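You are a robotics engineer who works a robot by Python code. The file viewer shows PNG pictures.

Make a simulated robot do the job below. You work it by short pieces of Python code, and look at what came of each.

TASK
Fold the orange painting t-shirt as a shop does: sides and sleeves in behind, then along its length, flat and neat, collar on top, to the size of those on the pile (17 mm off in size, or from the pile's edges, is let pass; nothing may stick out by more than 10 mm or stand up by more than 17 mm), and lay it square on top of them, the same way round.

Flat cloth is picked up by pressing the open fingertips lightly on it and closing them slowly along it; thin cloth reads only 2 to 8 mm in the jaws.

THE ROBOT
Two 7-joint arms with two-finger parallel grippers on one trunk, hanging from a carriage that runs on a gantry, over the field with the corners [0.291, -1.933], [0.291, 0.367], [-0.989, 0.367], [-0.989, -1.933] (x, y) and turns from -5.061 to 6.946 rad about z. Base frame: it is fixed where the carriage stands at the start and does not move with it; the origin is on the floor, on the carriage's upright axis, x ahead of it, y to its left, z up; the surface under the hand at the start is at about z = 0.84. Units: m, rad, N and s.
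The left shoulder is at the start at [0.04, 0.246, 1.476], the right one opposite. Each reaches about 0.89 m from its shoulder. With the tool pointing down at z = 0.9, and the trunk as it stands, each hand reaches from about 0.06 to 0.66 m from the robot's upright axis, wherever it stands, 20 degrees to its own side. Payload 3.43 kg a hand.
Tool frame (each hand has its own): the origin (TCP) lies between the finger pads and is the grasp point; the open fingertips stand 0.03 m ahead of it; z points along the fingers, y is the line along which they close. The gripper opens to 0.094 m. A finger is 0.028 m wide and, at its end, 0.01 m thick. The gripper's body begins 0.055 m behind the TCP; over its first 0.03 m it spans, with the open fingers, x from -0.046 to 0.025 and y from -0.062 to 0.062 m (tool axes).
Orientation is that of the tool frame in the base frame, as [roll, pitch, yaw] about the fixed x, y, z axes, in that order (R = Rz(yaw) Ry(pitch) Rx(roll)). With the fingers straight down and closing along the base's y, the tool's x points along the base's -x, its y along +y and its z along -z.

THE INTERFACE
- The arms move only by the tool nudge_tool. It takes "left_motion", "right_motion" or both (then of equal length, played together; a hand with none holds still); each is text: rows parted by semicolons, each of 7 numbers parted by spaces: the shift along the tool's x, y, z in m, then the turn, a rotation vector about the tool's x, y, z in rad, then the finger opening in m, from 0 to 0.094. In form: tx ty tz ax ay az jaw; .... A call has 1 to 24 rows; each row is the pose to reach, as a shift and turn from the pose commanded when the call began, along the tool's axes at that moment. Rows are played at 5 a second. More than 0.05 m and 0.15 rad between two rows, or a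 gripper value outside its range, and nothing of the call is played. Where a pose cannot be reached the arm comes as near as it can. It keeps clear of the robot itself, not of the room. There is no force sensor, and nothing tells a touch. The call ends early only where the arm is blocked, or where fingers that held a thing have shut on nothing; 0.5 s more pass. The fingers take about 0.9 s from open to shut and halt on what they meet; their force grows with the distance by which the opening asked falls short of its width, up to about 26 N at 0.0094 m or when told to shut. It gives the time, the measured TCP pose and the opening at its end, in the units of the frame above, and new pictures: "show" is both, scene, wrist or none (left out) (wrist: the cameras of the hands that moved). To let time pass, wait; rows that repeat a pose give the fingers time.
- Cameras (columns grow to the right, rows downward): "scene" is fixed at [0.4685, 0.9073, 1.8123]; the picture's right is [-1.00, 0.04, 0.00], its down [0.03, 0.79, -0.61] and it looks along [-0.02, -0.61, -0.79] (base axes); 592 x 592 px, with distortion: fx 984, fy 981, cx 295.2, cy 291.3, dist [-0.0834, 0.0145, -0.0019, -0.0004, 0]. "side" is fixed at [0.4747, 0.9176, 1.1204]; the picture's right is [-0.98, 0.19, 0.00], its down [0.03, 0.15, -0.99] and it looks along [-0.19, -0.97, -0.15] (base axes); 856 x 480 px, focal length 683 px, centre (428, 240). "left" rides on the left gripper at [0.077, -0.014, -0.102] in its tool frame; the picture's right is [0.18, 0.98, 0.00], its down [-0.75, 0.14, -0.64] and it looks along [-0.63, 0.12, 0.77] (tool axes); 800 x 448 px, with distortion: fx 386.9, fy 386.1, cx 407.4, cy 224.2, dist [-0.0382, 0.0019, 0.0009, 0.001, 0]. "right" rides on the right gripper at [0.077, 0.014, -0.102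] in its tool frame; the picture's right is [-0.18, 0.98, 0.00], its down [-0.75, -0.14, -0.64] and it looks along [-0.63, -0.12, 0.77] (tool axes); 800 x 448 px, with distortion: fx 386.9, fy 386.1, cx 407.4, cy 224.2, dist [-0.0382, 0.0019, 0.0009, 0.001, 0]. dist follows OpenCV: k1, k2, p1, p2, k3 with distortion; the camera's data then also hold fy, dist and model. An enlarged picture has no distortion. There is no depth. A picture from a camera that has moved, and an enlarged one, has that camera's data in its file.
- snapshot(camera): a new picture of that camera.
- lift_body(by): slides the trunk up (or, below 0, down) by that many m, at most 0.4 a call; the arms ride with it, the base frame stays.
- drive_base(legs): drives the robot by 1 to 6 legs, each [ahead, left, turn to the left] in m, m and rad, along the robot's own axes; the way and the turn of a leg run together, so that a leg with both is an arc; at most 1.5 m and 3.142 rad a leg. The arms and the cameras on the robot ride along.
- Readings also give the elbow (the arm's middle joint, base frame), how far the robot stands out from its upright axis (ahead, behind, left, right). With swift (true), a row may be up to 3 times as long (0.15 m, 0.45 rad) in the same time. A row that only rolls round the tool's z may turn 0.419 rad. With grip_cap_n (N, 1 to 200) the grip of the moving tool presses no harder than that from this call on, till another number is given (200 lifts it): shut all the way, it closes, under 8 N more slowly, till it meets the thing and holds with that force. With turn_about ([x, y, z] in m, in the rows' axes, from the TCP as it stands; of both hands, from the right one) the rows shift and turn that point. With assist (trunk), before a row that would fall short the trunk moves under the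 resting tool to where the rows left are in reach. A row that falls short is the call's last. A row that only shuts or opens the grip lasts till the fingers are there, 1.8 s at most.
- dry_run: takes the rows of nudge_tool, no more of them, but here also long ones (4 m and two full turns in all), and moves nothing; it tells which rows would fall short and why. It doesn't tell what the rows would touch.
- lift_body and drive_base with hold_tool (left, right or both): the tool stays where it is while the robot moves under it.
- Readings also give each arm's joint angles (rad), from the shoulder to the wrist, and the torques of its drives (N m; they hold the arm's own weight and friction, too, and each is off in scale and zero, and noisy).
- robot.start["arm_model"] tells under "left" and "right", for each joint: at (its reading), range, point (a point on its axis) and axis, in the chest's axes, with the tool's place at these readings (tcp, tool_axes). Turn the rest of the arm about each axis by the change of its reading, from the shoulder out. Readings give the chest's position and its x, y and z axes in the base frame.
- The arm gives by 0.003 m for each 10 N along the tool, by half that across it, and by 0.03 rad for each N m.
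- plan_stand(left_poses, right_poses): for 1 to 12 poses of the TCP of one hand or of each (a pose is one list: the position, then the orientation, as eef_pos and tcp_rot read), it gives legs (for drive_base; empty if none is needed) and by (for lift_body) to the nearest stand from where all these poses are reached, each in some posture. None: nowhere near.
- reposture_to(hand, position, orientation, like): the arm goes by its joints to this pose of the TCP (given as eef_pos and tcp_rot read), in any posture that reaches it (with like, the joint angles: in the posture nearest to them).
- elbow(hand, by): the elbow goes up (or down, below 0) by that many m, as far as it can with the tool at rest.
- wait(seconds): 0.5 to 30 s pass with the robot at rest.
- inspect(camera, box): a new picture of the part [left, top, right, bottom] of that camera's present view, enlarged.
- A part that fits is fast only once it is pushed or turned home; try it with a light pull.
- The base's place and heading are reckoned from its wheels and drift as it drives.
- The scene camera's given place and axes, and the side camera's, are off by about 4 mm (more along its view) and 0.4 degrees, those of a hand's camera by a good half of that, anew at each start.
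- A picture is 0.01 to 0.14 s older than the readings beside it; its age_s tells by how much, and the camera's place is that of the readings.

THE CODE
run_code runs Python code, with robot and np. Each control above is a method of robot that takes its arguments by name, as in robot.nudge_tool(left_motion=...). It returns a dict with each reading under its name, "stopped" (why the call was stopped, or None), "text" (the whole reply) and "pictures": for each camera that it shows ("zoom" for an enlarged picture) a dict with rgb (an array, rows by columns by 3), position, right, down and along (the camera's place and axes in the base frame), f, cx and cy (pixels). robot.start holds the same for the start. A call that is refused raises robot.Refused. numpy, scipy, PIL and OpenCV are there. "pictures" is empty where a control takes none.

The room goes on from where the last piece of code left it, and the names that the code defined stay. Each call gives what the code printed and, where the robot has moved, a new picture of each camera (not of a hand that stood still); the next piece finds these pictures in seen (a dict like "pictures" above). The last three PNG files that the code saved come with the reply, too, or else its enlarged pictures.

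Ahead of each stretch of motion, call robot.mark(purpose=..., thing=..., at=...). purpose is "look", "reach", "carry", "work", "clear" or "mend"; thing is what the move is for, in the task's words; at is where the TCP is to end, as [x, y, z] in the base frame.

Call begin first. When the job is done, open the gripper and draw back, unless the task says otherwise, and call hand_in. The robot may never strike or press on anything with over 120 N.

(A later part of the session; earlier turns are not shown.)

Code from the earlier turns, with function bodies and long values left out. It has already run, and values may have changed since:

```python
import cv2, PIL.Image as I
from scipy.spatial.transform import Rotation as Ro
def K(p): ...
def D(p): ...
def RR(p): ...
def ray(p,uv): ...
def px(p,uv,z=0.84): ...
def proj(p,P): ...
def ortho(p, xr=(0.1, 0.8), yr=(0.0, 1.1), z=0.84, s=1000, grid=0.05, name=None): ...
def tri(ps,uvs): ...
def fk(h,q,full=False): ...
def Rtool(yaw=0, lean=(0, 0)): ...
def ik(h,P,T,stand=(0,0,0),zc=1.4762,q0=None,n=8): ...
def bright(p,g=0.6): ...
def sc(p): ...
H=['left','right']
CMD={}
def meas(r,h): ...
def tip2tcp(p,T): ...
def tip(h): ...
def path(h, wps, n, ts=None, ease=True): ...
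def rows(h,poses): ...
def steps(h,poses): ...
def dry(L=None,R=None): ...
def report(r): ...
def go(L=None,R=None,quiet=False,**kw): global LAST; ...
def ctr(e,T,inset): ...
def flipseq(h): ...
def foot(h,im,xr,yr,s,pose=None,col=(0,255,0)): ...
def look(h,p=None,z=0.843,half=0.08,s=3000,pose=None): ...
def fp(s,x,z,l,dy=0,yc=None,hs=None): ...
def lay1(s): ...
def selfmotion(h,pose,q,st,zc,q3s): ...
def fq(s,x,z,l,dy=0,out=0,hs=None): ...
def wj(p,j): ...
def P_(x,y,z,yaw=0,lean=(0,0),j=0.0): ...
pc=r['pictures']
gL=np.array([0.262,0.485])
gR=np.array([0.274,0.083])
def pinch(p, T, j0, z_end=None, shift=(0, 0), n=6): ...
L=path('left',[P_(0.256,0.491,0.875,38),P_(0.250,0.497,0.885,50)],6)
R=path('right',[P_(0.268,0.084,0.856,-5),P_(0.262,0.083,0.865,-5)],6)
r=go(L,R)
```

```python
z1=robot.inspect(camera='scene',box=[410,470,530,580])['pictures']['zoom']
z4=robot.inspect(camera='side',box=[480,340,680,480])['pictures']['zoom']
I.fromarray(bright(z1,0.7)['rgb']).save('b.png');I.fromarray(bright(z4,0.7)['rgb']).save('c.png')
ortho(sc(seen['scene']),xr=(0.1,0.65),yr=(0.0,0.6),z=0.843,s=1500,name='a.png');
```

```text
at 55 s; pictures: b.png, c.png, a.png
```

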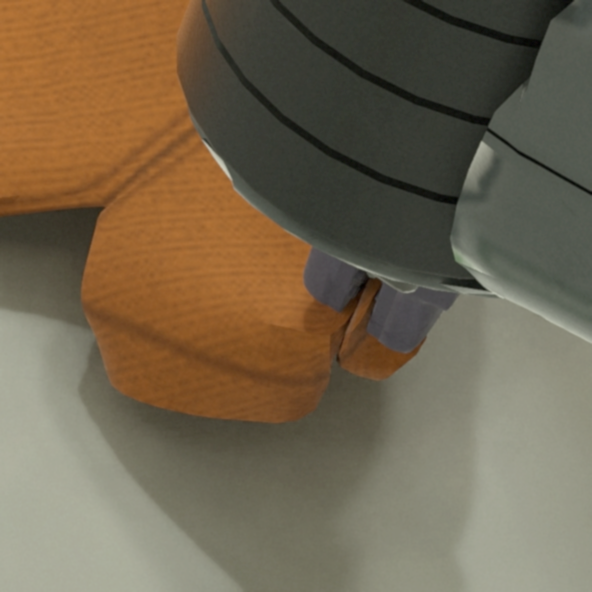

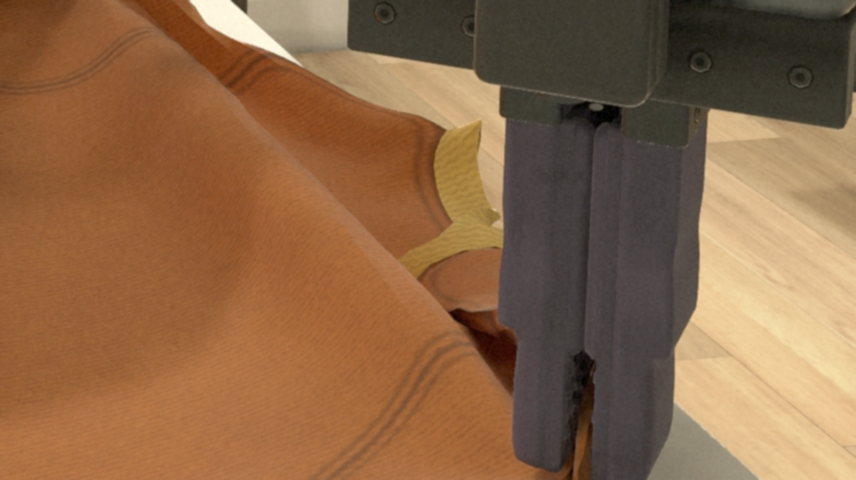

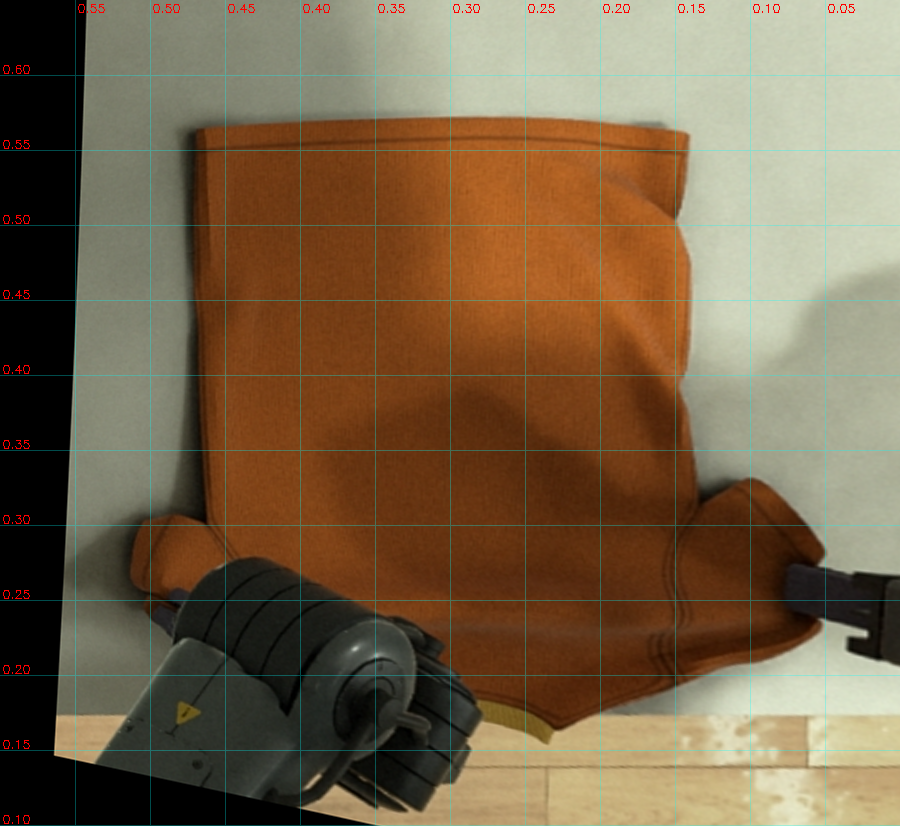

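```python
L=path('left',[P_(0.240,0.502,0.866,52),P_(0.234,0.503,0.849,54)],5); R=path('right',[P_(0.245,0.086,0.85,-3)],5)
L+=[P_(0.233,0.504,0.849,54,j=0.016),P_(0.231,0.505,0.850,54,j=0.03),P_(0.229,0.506,0.852,54,j=0.045),P_(0.228,0.507,0.86,54,j=0.05)]
L+=[P_(0.228,0.507,0.88,50,j=0.05),P_(0.232,0.505,0.905,43,j=0.05),P_(0.24,0.50,0.925,35,j=0.05)]
R+=[R[-1]]*(len(L)-len(R))
dry(L,R)
r=go(L,R)
```

```text
left max step [0.025 0.14 ]
right max step [0.006 0.009]
every row is in reach
t 58.4 stopped None chest [0.0602, 0.3076, 1.4756]
left tip [0.2402 0.5008 0.9249] err mm [ 0.2  0.9 -0.1] rot err [-0.002  0.001 -0.001] jaw 0.0498 q [-0.585, -0.089, 0.143, 2.161, -1.452, -1.562, 1.89] tq [-1.91, -1.55, -0.74, 8.26, -0.1, -0.01, 0.15]
right tip [0.2452 0.0858 0.8506] err mm [ 0.1 -0.2  0.6] rot err [ 0.001 -0.002 -0.003] jaw 0.0029 q [0.536, 0.922, -1.651, 1.969, -0.77, -0.862, 2.318] tq [8.94, 8.43, 4.14, 5.7, -0.15, -0.01, -0.16]
at 59 s; pictures: scene, right, left, side
```

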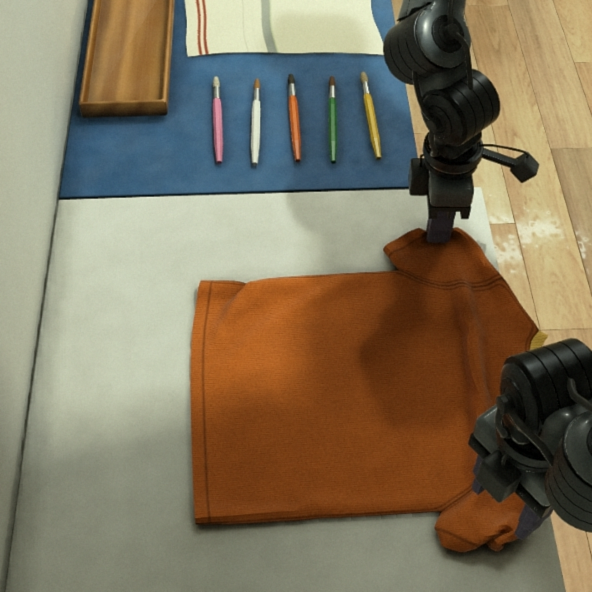

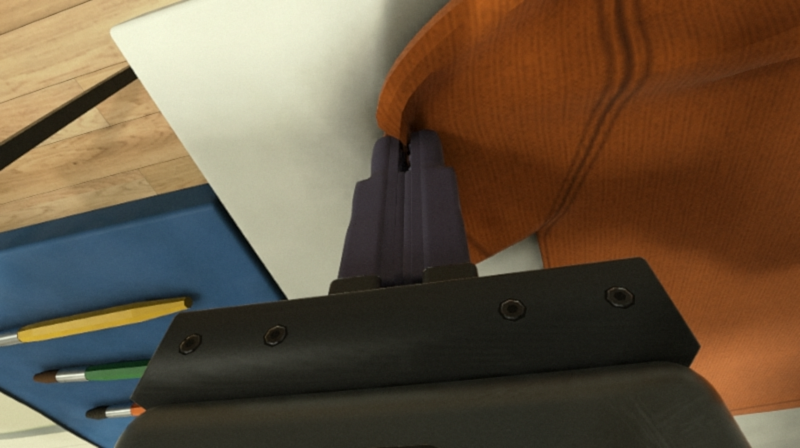

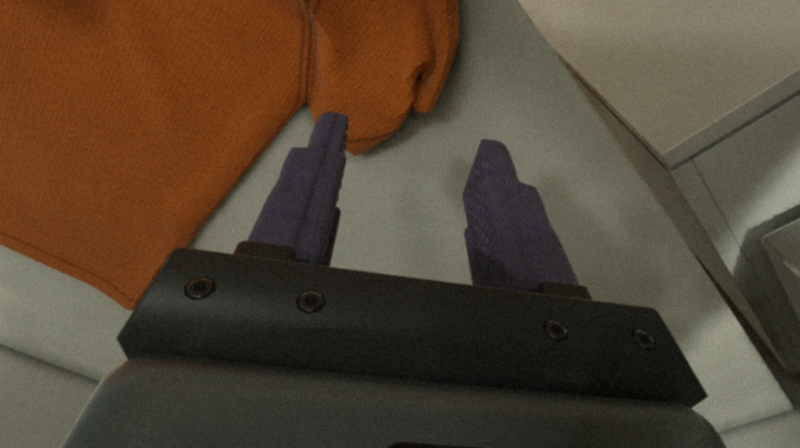

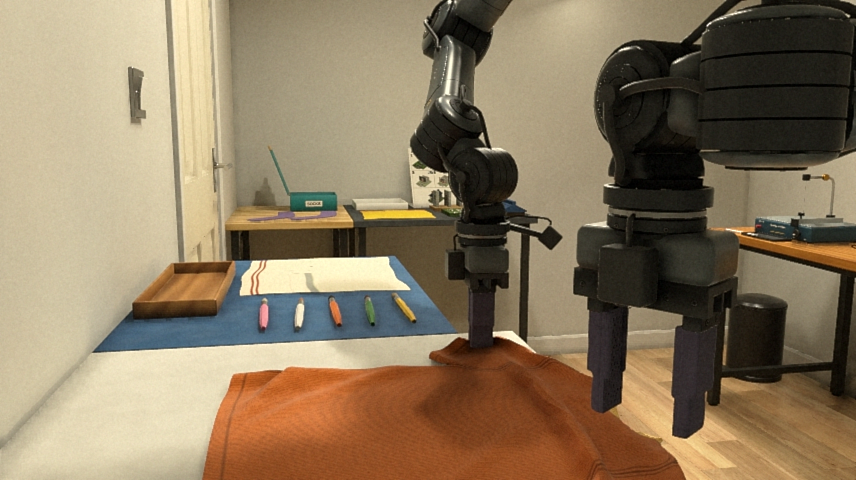

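```python
S6=dict(seen)
z1=robot.inspect(camera='scene',box=[420,470,540,580])['pictures']['zoom']
z2=robot.inspect(camera='left',box=[280,0,500,170])['pictures']['zoom']
I.fromarray(bright(z1,0.7)['rgb']).save('b.png');I.fromarray(bright(z2,0.6)['rgb']).save('c.png')
ortho(sc(seen['scene']),xr=(0.1,0.65),yr=(0.0,0.6),z=0.843,s=1500,name='a.png');
```

```text
at 59 s; pictures: b.png, c.png, a.png
```

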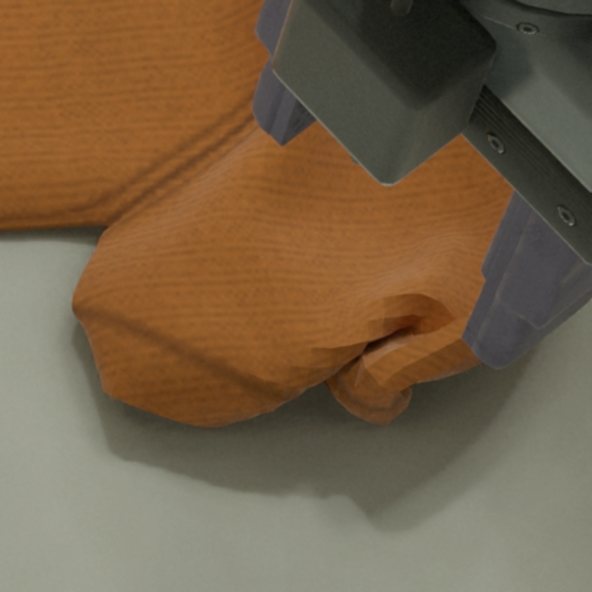

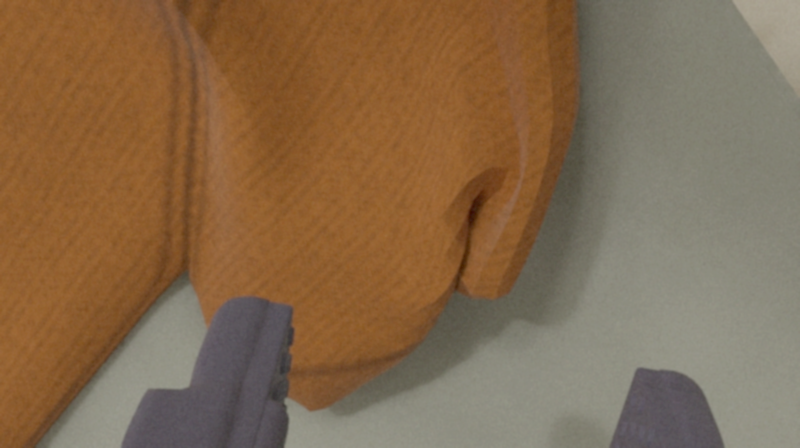

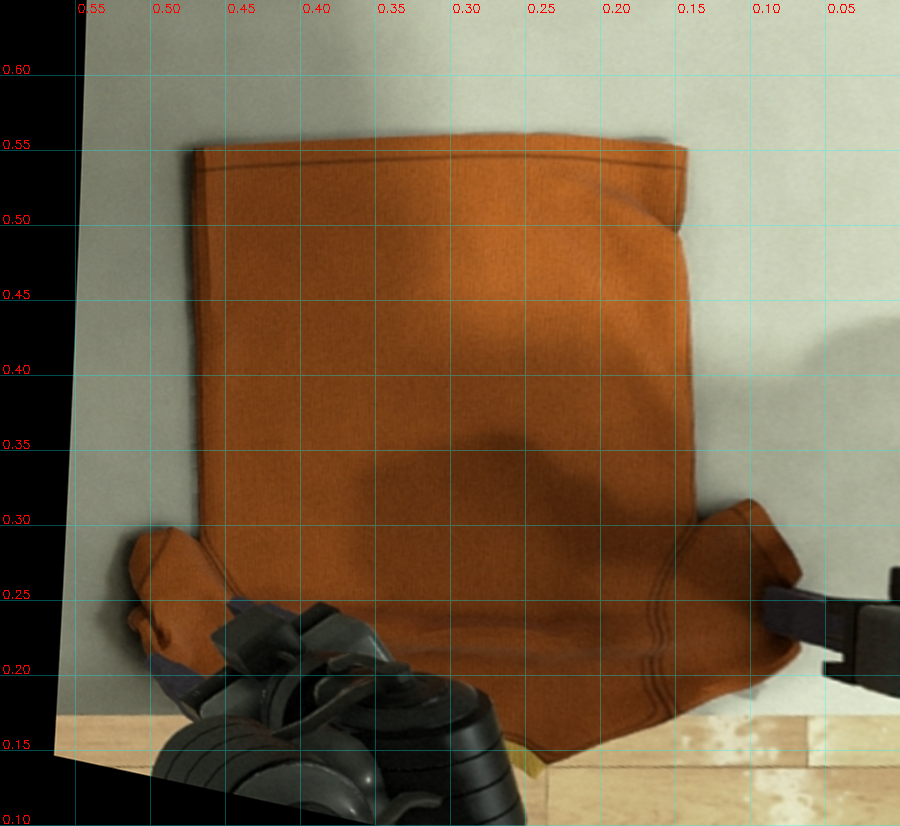

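```python
import itertools,time
Lp=[P_(0.535,0.165,0.84,0),P_(0.575,0.21,0.89,0),P_(0.575,0.247,0.85,0,(0,-25))]
Rp=[P_(0.245,0.086,0.85,0),P_(0.275,0.21,0.97,0),P_(0.275,0.33,0.855,0,(0,-15))]
def evalstand(st,zc,Lp,Rp):
    out=[]
    for h,ps in (('left',Lp),('right',Rp)):
        q=None;ms=[]
        for p,T,j in ps:
            q,e,er,m,el=ik(h,tip2tcp(p,T),T,st,zc,q0=q if q is not None else np.array([0.2,0.3,-0.5,1.5,-0.3,-1.2,0.5]))
            ms.append(m if e<0.001 else -e)
        out.append(np.round(ms,2))
    return out
for st in [(0.06,0.307,-0.35),(0.06,0.307,-0.55),(0.10,0.28,-0.35),(0.10,0.25,-0.35),(0.06,0.2,-0.35),(0.08,0.2,-0.2),(0.12,0.15,0)]:
    for zc in [1.476,1.41]:
        print(st,zc,evalstand(st,zc,Lp,Rp))
```

```text
(0.06, 0.307, -0.35) 1.476 [array([0.35, 0.38, 0.49]), array([0.62, 0.21, 0.34])]
(0.06, 0.307, -0.35) 1.41 [array([0.3 , 0.3 , 0.24]), array([0.41, 0.02, 0.16])]
(0.06, 0.307, -0.55) 1.476 [array([0.48, 0.42, 0.45]), array([0.57, 0.2 , 0.27])]
(0.06, 0.307, -0.55) 1.41 [array([ 0.36,  0.27, -0.  ]), array([0.37, 0.01, 0.18])]
(0.1, 0.28, -0.35) 1.476 [array([0.41, 0.37, 0.45]), array([0.63, 0.22, 0.33])]
(0.1, 0.28, -0.35) 1.41 [array([0.32, 0.27, 0.15]), array([0.4 , 0.03, 0.14])]
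(0.1, 0.25, -0.35) 1.476 [array([0.45, 0.38, 0.4 ]), array([0.64, 0.21, 0.25])]
(0.1, 0.25, -0.35) 1.41 [array([ 0.35,  0.25, -0.  ]), array([0.41, 0.02, 0.15])]
(0.06, 0.2, -0.35) 1.476 [array([0.5 , 0.42, 0.32]), array([0.58, 0.2 , 0.03])]
(0.06, 0.2, -0.35) 1.41 [array([0.37, 0.26, 0.04]), array([0.38, 0.01, 0.08])]
(0.08, 0.2, -0.2) 1.476 [array([0.44, 0.38, 0.36]), array([0.62, 0.2 , 0.12])]
(0.08, 0.2, -0.2) 1.41 [array([0.33, 0.28, 0.  ]), array([0.42, 0.01, 0.16])]
(0.12, 0.15, 0) 1.476 [array([0.41, 0.35, 0.3 ]), array([0.6 , 0.2 , 0.06])]
(0.12, 0.15, 0) 1.41 [array([0.33, 0.27, 0.01]), array([0.39, 0.01, 0.1 ])]
at 59 s; pictures: none, as the robot has not moved
```

```python
def sync(r,hs=H):
    for h in hs:
        P,T=meas(r,h); CMD[h][0]=P; CMD[h][1]=T
robot.mark(purpose='reach',thing='right hem corner of the orange t-shirt',at=[0.535,0.165,0.87])
r=robot.drive_base(legs=[[0,0,-0.36]],hold_tool='right'); print(r['text'])
report(r); sync(r)
L=path('left',[P_(0.50,0.21,0.92,0,(0,0),0.035),P_(0.535,0.164,0.868,0,(0,0),0.03)],12)
dry(L,None)
```

```text
time: 62.0
left_eef_pos: [0.2964, 0.4241, 0.9548]
left_tcp_rot: [-3.14, 0.0, -2.888]
left_grip_width: 0.0498
left_joint angles: [-0.583, -0.072, 0.129, 2.155, -1.45, -1.557, 1.909]
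left_joint torques: [-1.24, -0.65, -0.77, 8.41, -0.04, 0.07, 0.08]
left_elbow: [0.026, 0.56, 1.177]
right_eef_pos: [0.2461, 0.0853, 0.8802]
right_tcp_rot: [3.142, 0.0, 3.096]
right_grip_width: 0.0029
right_joint angles: [0.672, 0.632, -1.63, 1.782, -1.031, -0.806, 2.199]
right_joint torques: [12.59, 3.63, 5.33, 5.26, -0.04, 0.15, -0.24]
right_elbow: [0.12, -0.165, 1.247]
trunk travel left (down, up): [-0.71, 0.071]
robot x, y, heading: [0.0555, 0.3097, -0.354]
stands out: [0.36, 0.19, 0.32, 0.49]
chest position: [0.0602, 0.3064, 1.4769]
chest axes: [[0.9377, -0.3476, 0.0], [0.3476, 0.9377, 0.0], [0.0, 0.0, 1.0]]
t 62.0 stopped None chest [0.0602, 0.3064, 1.4769]
left tip [0.2964 0.4241 0.9248] err mm [ 56.4 -75.9  -0.2] rot err [-0.001 -0.001 -0.357] jaw 0.0498 q [-0.583, -0.072, 0.129, 2.155, -1.45, -1.557, 1.909] tq [-1.24, -0.65, -0.77, 8.41, -0.04, 0.07, 0.08]
right tip [0.2461 0.0853 0.8502] err mm [ 1.1 -0.7  0.2] rot err [-0.     0.     0.007] jaw 0.0029 q [0.672, 0.632, -1.63, 1.782, -1.031, -0.806, 2.199] tq [12.59, 3.63, 5.33, 5.26, -0.04, 0.15, -0.24]
left max step [0.04  0.036]
every row is in reach
at 62 s; pictures: scene, left, side
```

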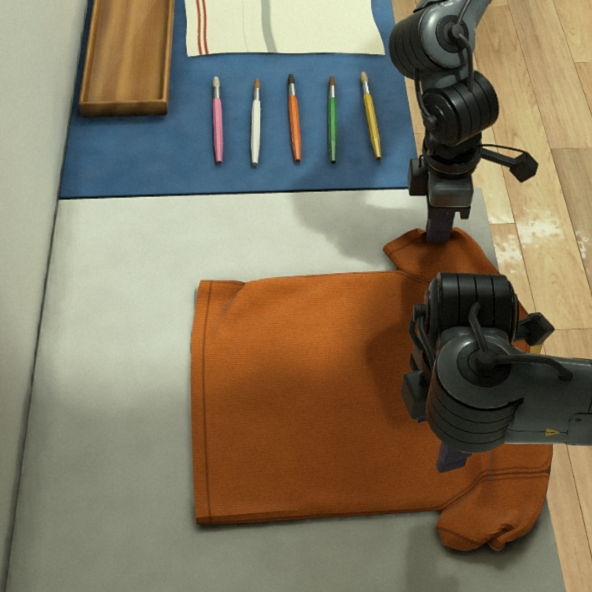

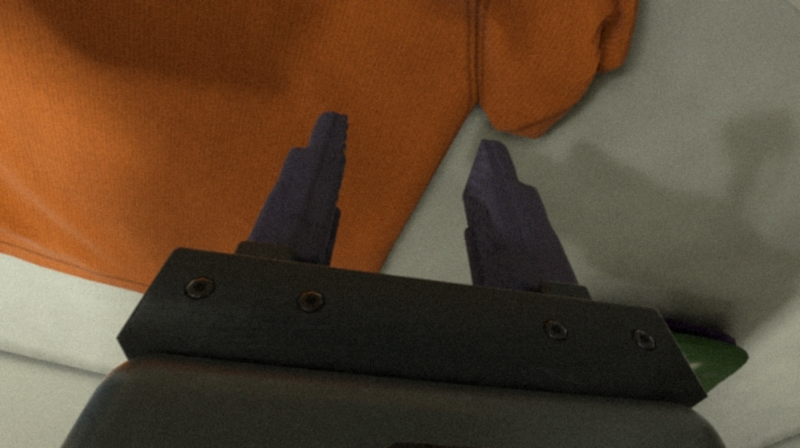

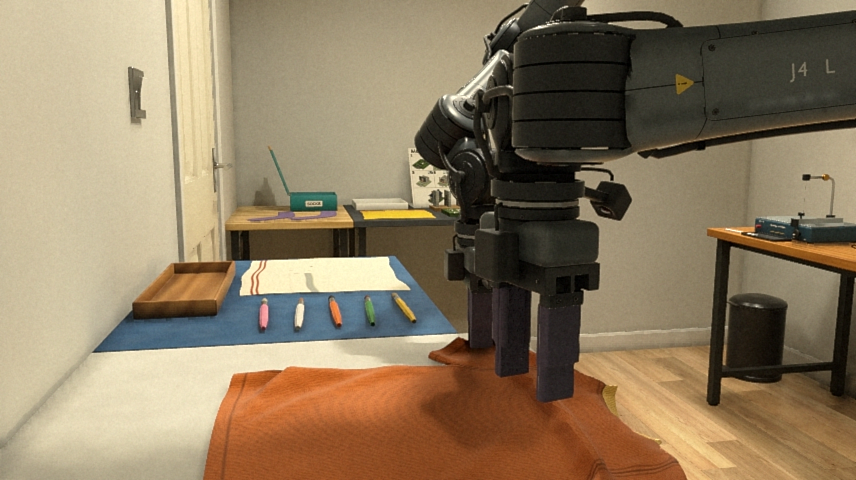

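```python
r=go(L,None,show='both'); pc=r['pictures']
I.fromarray(look('left',pc['left'],z=0.845)).save('a.png')
```

```text
t 65.0 stopped None chest [0.0601, 0.3065, 1.4771]
left tip [0.5352 0.1638 0.8677] err mm [ 0.3 -0.1 -0.3] rot err [-0.004  0.002 -0.004] jaw 0.0317 q [0.475, -0.056, -0.492, 0.935, -0.759, -1.312, 1.56] tq [23.72, -5.73, 1.43, 9.0, -0.12, -0.01, 0.12]
right tip [0.2459 0.0857 0.8501] err mm [-0.2  0.4 -0.1] rot err [0. 0. 0.] jaw 0.0029 q [0.67, 0.632, -1.63, 1.782, -1.03, -0.806, 2.199] tq [12.25, 4.47, 5.59, 5.41, -0.08, 0.03, -0.18]
at 65 s; pictures: scene, left, side, a.png
```

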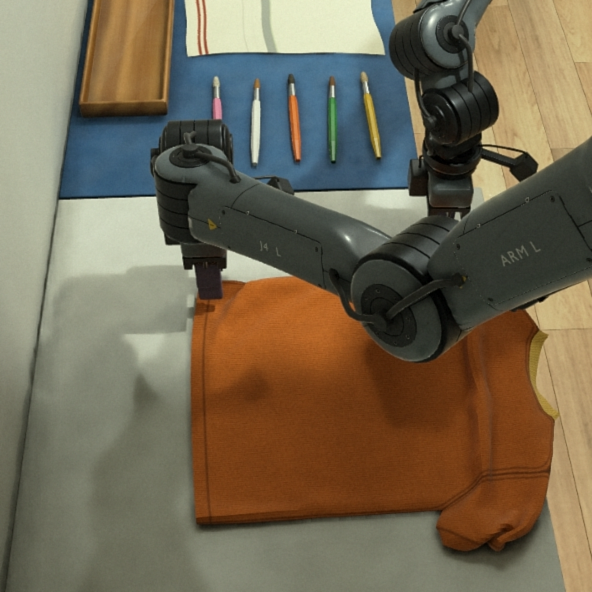

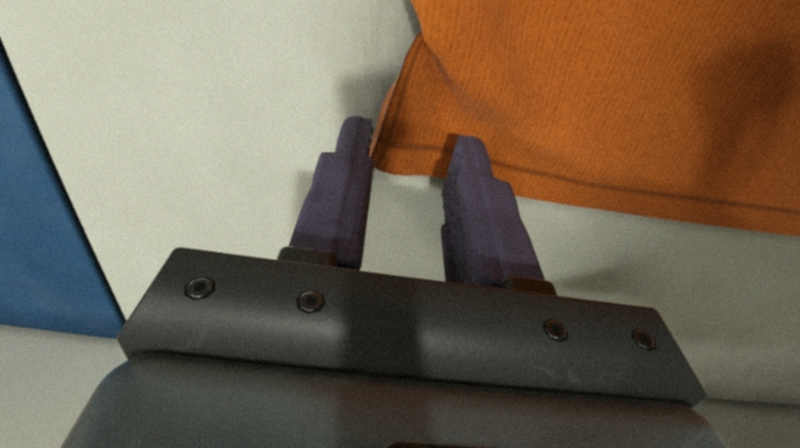

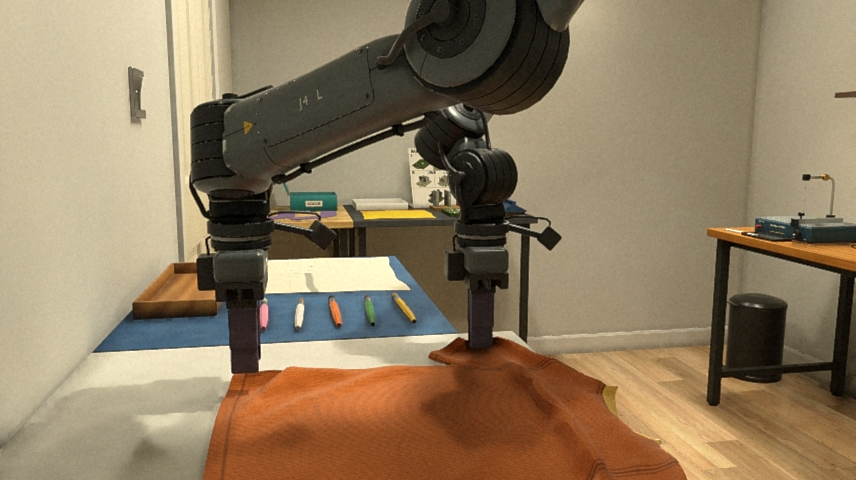

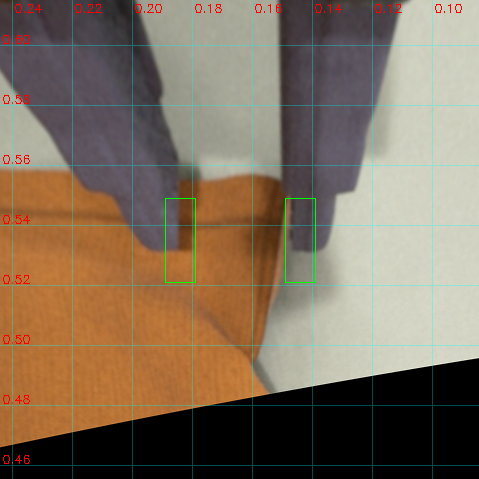

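```python
L=path('left',[P_(0.536,0.163,0.8395,0,(0,0),0.032)],4)
L+=pinch(L[-1][0],L[-1][1],0.032,shift=(0,0.003))
r=go(L,None)
z1=robot.inspect(camera='left',box=[310,60,510,200])
z1=robot.inspect(camera='side',box=[190,330,330,410])
```

```text
t 69.9 stopped None chest [0.0604, 0.3064, 1.4771]
left tip [0.5368 0.1643 0.8426] err mm [ 0.9 -1.7  2.2] rot err [0.002 0.002 0.004] jaw 0.0038 q [0.506, -0.058, -0.555, 0.826, -0.67, -1.222, 1.517] tq [20.84, -5.04, 1.07, 7.19, -0.1, 0.03, 0.05]
right tip [0.2465 0.0854 0.8503] err mm [0.4 0.1 0.1] rot err [ 0.001 -0.    -0.002] jaw 0.0029 q [0.67, 0.632, -1.63, 1.782, -1.03, -0.806, 2.199] tq [12.3, 4.3, 5.52, 5.07, -0.02, 0.09, -0.2]
at 70 s; pictures: scene, left, side, 078_zoom.png, 079_zoom.png
```

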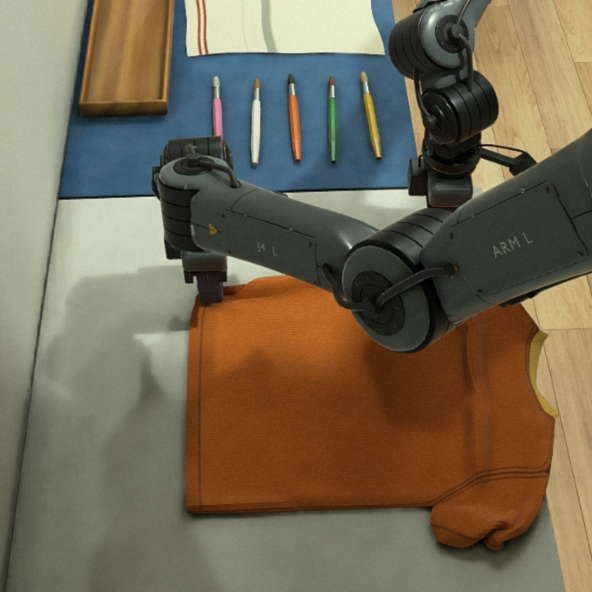

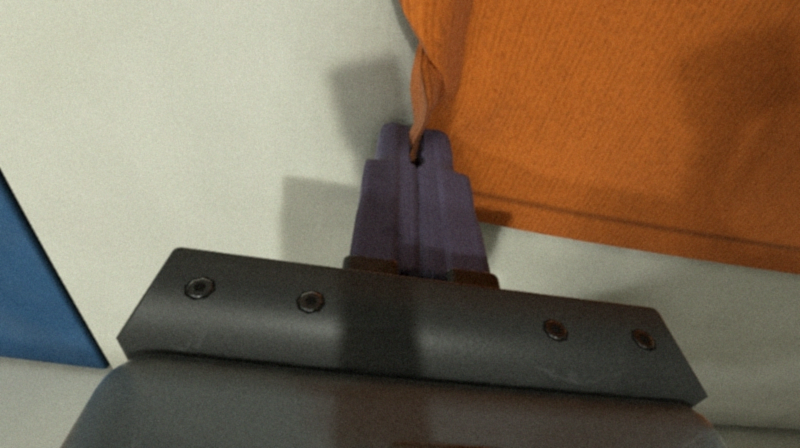

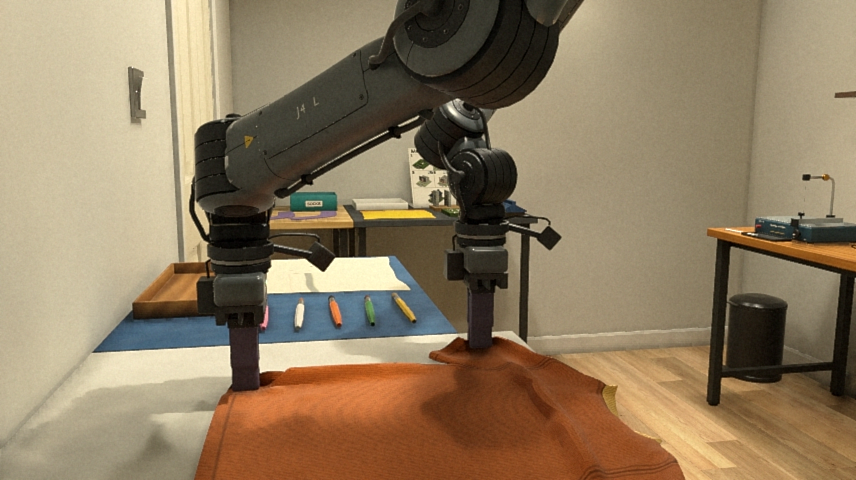

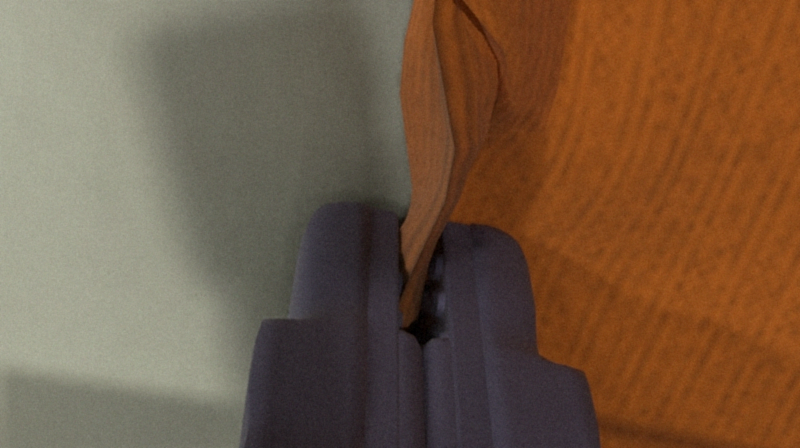

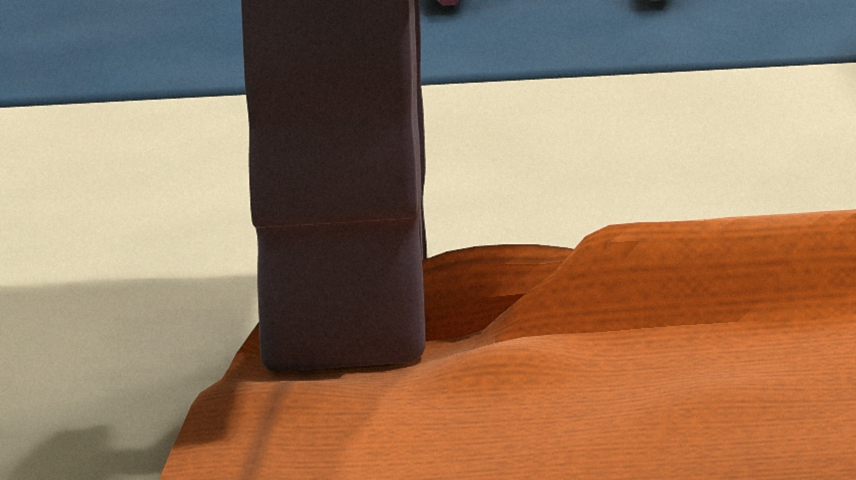

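```python
L=path('left',[P_(0.545,0.165,0.852),P_(0.578,0.165,0.856)],7); R=path('right',[P_(0.250,0.084,0.854,-3),P_(0.279,0.075,0.858,-3)],7)
dry(L,R)
robot.mark(purpose='work',thing='right side and sleeve of the orange t-shirt',at=[0.578,0.165,0.886])
r=go(L,R,show='both'); pc=r['pictures']
ortho(sc(pc['scene']),xr=(0.1,0.65),yr=(0.0,0.6),z=0.843,s=1500,name='a.png');
```

```text
left max step [0.008 0.   ]
right max step [0.007 0.004]
every row is in reach
t 72.7 stopped None chest [0.0602, 0.3065, 1.4771]
left tip [0.5772 0.1651 0.8559] err mm [-0.6  0.1 -0.1] rot err [0.002 0.005 0.004] jaw 0.0036 q [0.616, -0.08, -0.504, 0.677, -0.651, -1.192, 1.435] tq [27.08, -5.18, 1.32, 8.48, 0.0, 0.04, 0.05]
right tip [0.2782 0.076  0.858 ] err mm [-0.8  1.   0. ] rot err [ 0.    -0.    -0.003] jaw 0.0027 q [0.707, 0.607, -1.583, 1.73, -1.087, -0.756, 2.203] tq [13.24, 3.43, 5.88, 5.1, -0.09, 0.04, -0.17]
at 73 s; pictures: scene, right, left, side, a.png
```

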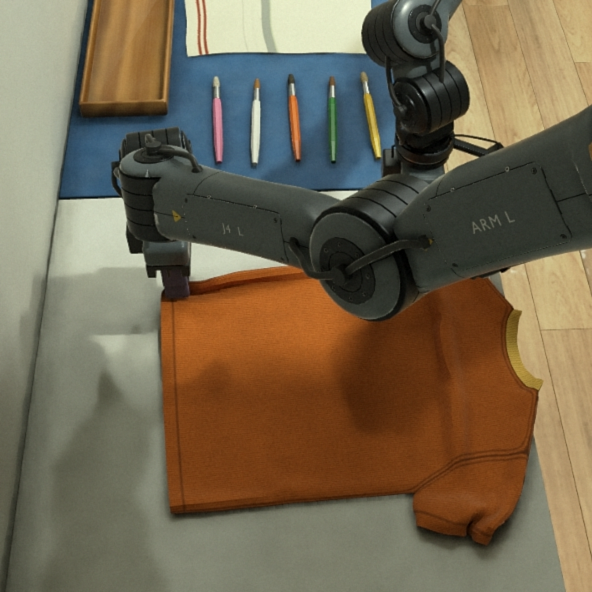

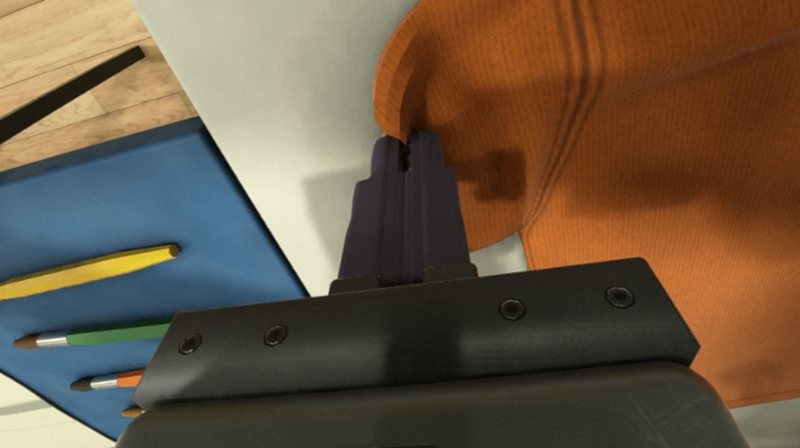

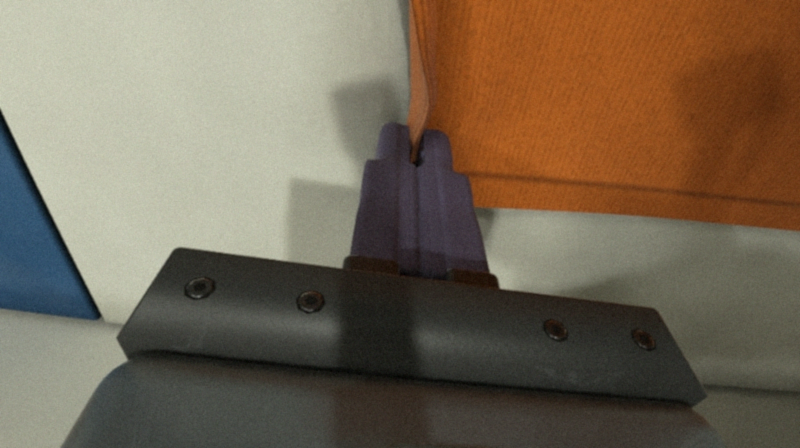

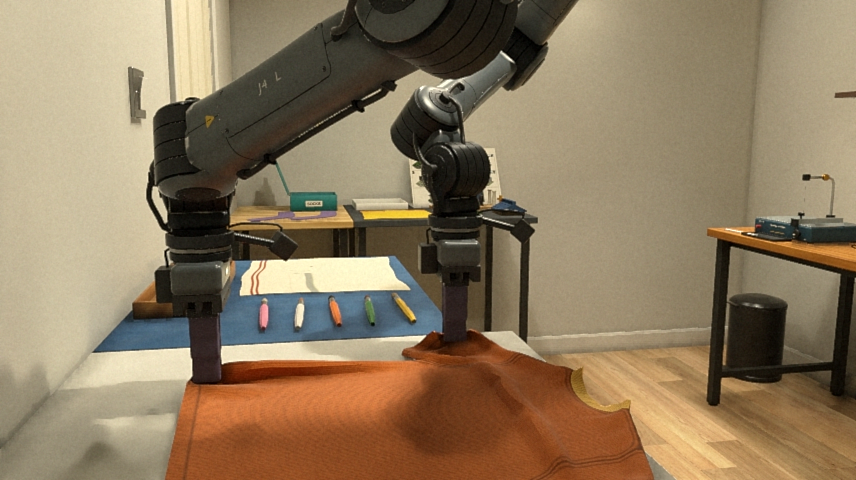

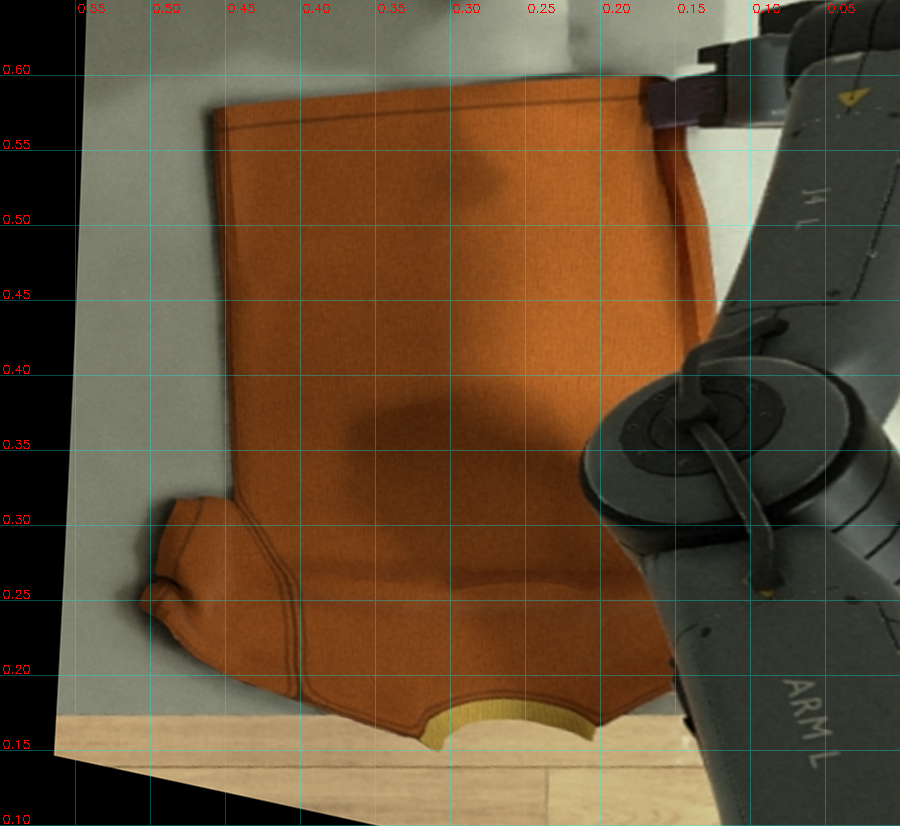

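```python
class Fr:
    def __init__(s,o,deg): s.o=np.array(o,float); s.deg=deg; t=np.radians(deg); s.a=np.array([np.cos(t),np.sin(t)]); s.n=np.array([-np.sin(t),np.cos(t)])
    def w(s,u,v): return s.o+u*s.a+v*s.n
    def uv(s,p): d=np.array(p)[...,:2]-s.o; return np.array([d@s.a,d@s.n]).T
    def P(s,u,v,z,yaw=0,lean=(0,0),j=0.0):
        return (np.r_[s.w(u,v),z],Ro.from_euler('z',s.deg,degrees=True).as_matrix()@Rtool(yaw,lean),j)
F=Fr((0.148,0.264),3.6)
print(F.uv(tip('left')),F.uv(tip('right')))
def arc(F,u,vm,sg,rad,lean_end,zend,phis=(35,65,95,125,155,180),extra=0.009):
    out=[]
    for ph in phis:
        t=np.radians(ph); z=0.843+(rad+extra)*np.sin(t)+(zend-0.843)*max(0,(ph-90)/90)**2
        out.append(F.P(u,sg*(vm+rad*np.cos(t)),z,0,(0,sg*lean_end*max(0,(ph-60)/120))))
    return out
phis=(35,65,95,125,155,180)
L=path('left',arc(F,0.4225,0.092,-1,0.036,25,0.856),20,ts=phis); R=path('right',arc(F,0.118,0.092,-1,0.118,15,0.860),20,ts=phis)
dry(L,R)
```

```text
[ 0.42293523 -0.12580457] [ 0.11887409 -0.19685261]
left max step [0.009 0.044]
right max step [0.026 0.028]
every row is in reach
at 73 s; pictures: scene, side
```

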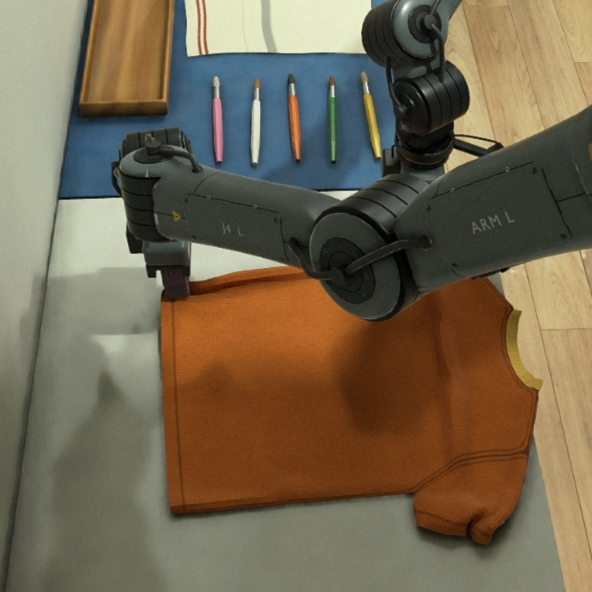

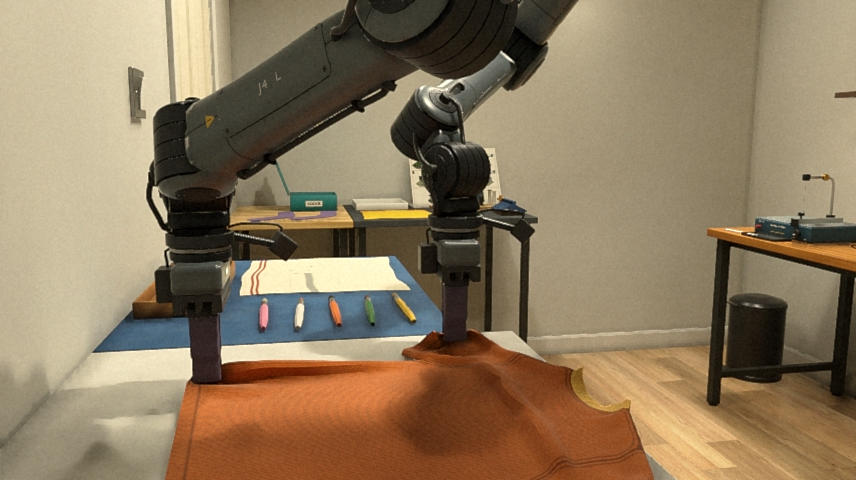

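```python
robot.mark(purpose='work',thing='right side and sleeve of the orange t-shirt',at=list(tip2tcp(R[-1][0],R[-1][1])))
r=go(L[:14],R[:14],show='both'); pc=r['pictures']; Lr,Rr=L[14:],R[14:]
ortho(sc(pc['scene']),xr=(0.1,0.65),yr=(0.0,0.6),z=0.843,s=1500,name='a.png');
```

```text
t 78.7 stopped None chest [0.0602, 0.3063, 1.4772]
left tip [0.5736 0.2238 0.8779] err mm [-0.2 -0.5 -0.1] rot err [ 0.002  0.    -0.005] jaw 0.0036 q [0.328, 0.077, -0.215, 1.148, -0.948, -1.117, 1.531] tq [22.13, -0.71, 0.97, 9.05, 0.13, 0.27, 0.03]
right tip [0.266  0.2636 0.9365] err mm [-0.2  0.  -0.5] rot err [ 0.002  0.004 -0.001] jaw 0.0027 q [-0.059, 0.096, -0.997, 1.82, -0.529, -1.834, 1.103] tq [5.0, -4.65, -0.36, 8.66, -0.02, -0.21, -0.24]
at 79 s; pictures: scene, right, left, side, a.png
```

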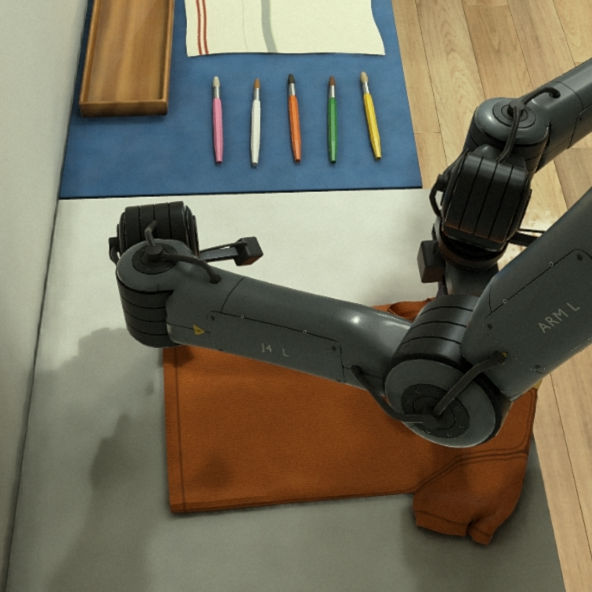

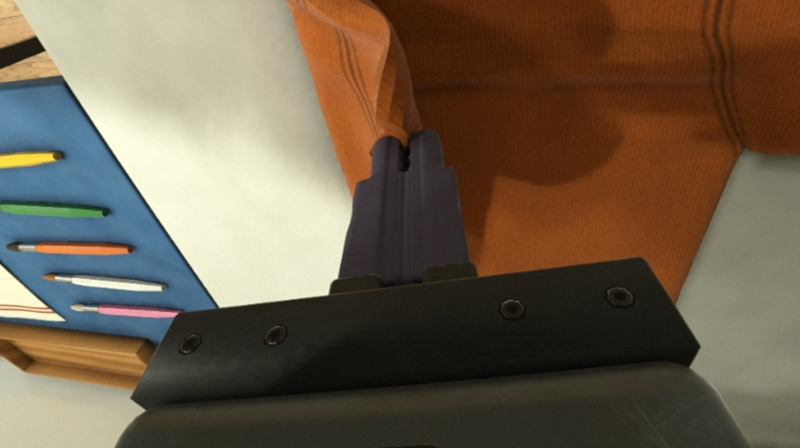

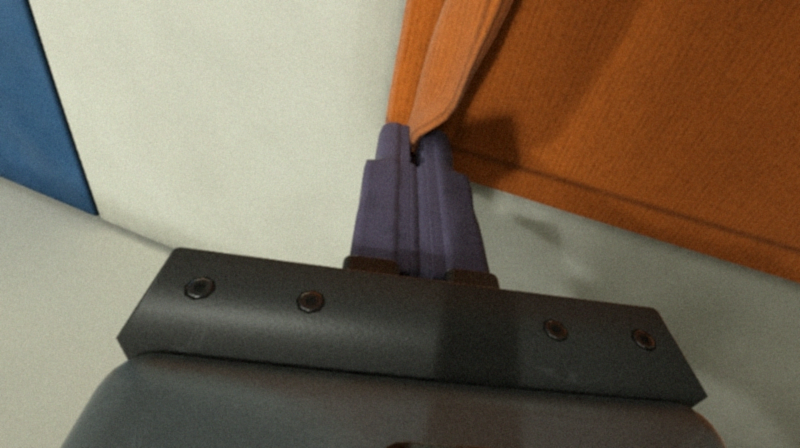

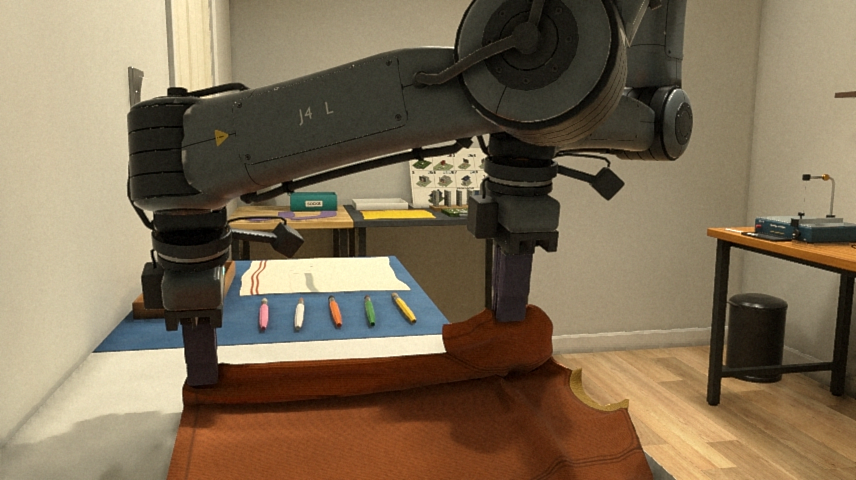

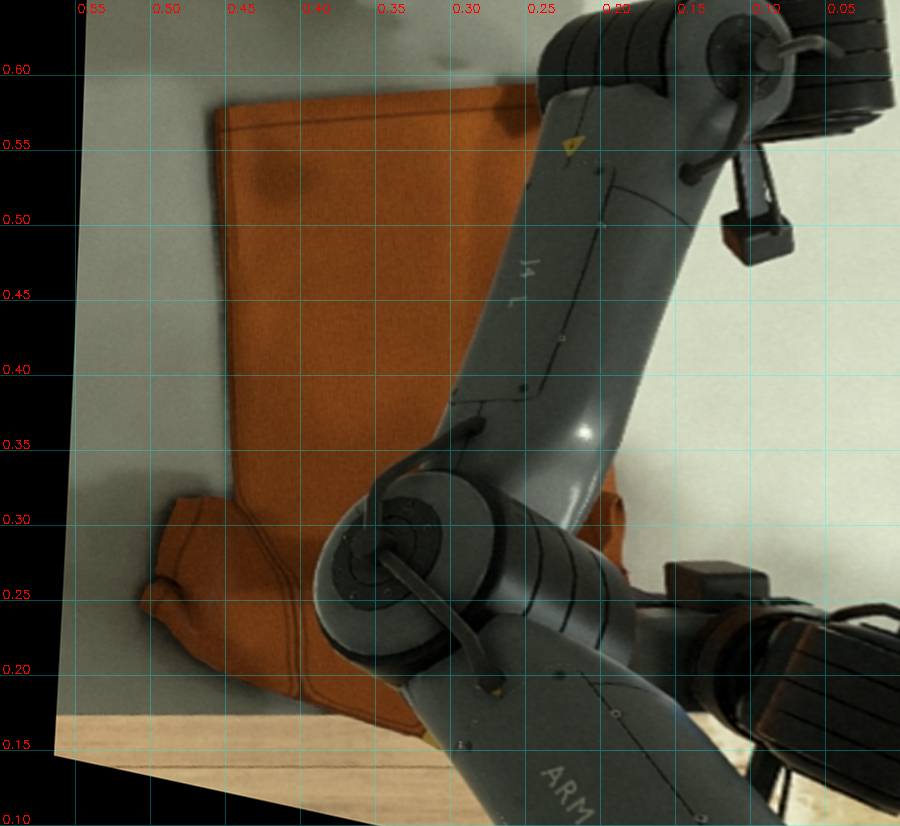

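```python
r=go(Lr,Rr,show='both'); pc=r['pictures']
def fortho(p,F,ur=(-0.04,0.49),vr=(-0.2,0.28),z=0.845,s=1500,lines=(-0.092,0,0.092),g=0.75,name=None,ulines=()):
    us=np.arange(ur[1],ur[0],-1/s); vs=np.arange(vr[1],vr[0],-1/s); V,U=np.meshgrid(vs,us)
    W=F.o+U.ravel()[:,None]*F.a+V.ravel()[:,None]*F.n
    uv=proj(p,np.c_[W,np.full(len(W),z)]).astype(np.float32)
    im=cv2.remap(np.ascontiguousarray(bright(p,g)['rgb']),uv[:,0].reshape(U.shape),uv[:,1].reshape(U.shape),cv2.INTER_CUBIC)
    o=im.copy()
    for v in lines: c=int(round((vr[1]-v)*s)); cv2.line(o,(c,0),(c,im.shape[0]),(0,255,0),1)
    for u in ulines: c=int(round((ur[1]-u)*s)); cv2.line(o,(0,c),(im.shape[1],c),(0,255,0),1)
    im=cv2.addWeighted(im,0.4,o,0.6,0)
    for v in np.arange(np.ceil(vr[0]/.01)*.01,vr[1],0.01):
        c=int(round((vr[1]-v)*s)); big=abs(v/0.05-round(v/0.05))<1e-3; cv2.line(im,(c,0),(c,10 if big else 5),(0,0,255),1)
        if big: cv2.putText(im,'%.2f'%v,(c-14,22),0,0.38,(0,0,255),1)
    for u in np.arange(np.ceil(ur[0]/.01)*.01,ur[1],0.01):
        c=int(round((ur[1]-u)*s)); big=abs(u/0.05-round(u/0.05))<1e-3; cv2.line(im,(0,c),(10 if big else 5,c),(0,0,255),1)
        if big: cv2.putText(im,'%.2f'%u,(12,c+4),0,0.38,(0,0,255),1)
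    if name: I.fromarray(im).save(name)
    return im
I.fromarray(np.hstack([fortho(sc(pc['scene']),F,vr=(-0.14,0.27),z=0.846),fortho(pc['left'],F,vr=(-0.14,0.05),z=0.848),fortho(pc['right'],F,vr=(-0.14,0.05),z=0.848)])).save('a.png')
```

```text
t 81.3 stopped None chest [0.0602, 0.3065, 1.4772]
left tip [0.5729 0.2349 0.856 ] err mm [-0.2  0.3  0. ] rot err [-0.001  0.004 -0.001] jaw 0.0036 q [0.271, 0.12, -0.162, 1.117, -0.925, -0.89, 1.431] tq [21.17, 0.71, 1.35, 8.64, -0.1, 0.3, 0.08]
right tip [0.264  0.2982 0.8598] err mm [-0.   0.7 -0.2] rot err [ 0.005  0.003 -0.   ] jaw 0.0027 q [0.12, 0.026, -1.262, 1.463, -0.461, -1.679, 1.292] tq [5.71, -6.49, 1.55, 8.29, 0.02, -0.16, -0.25]
at 81 s; pictures: scene, right, left, side, a.png
```

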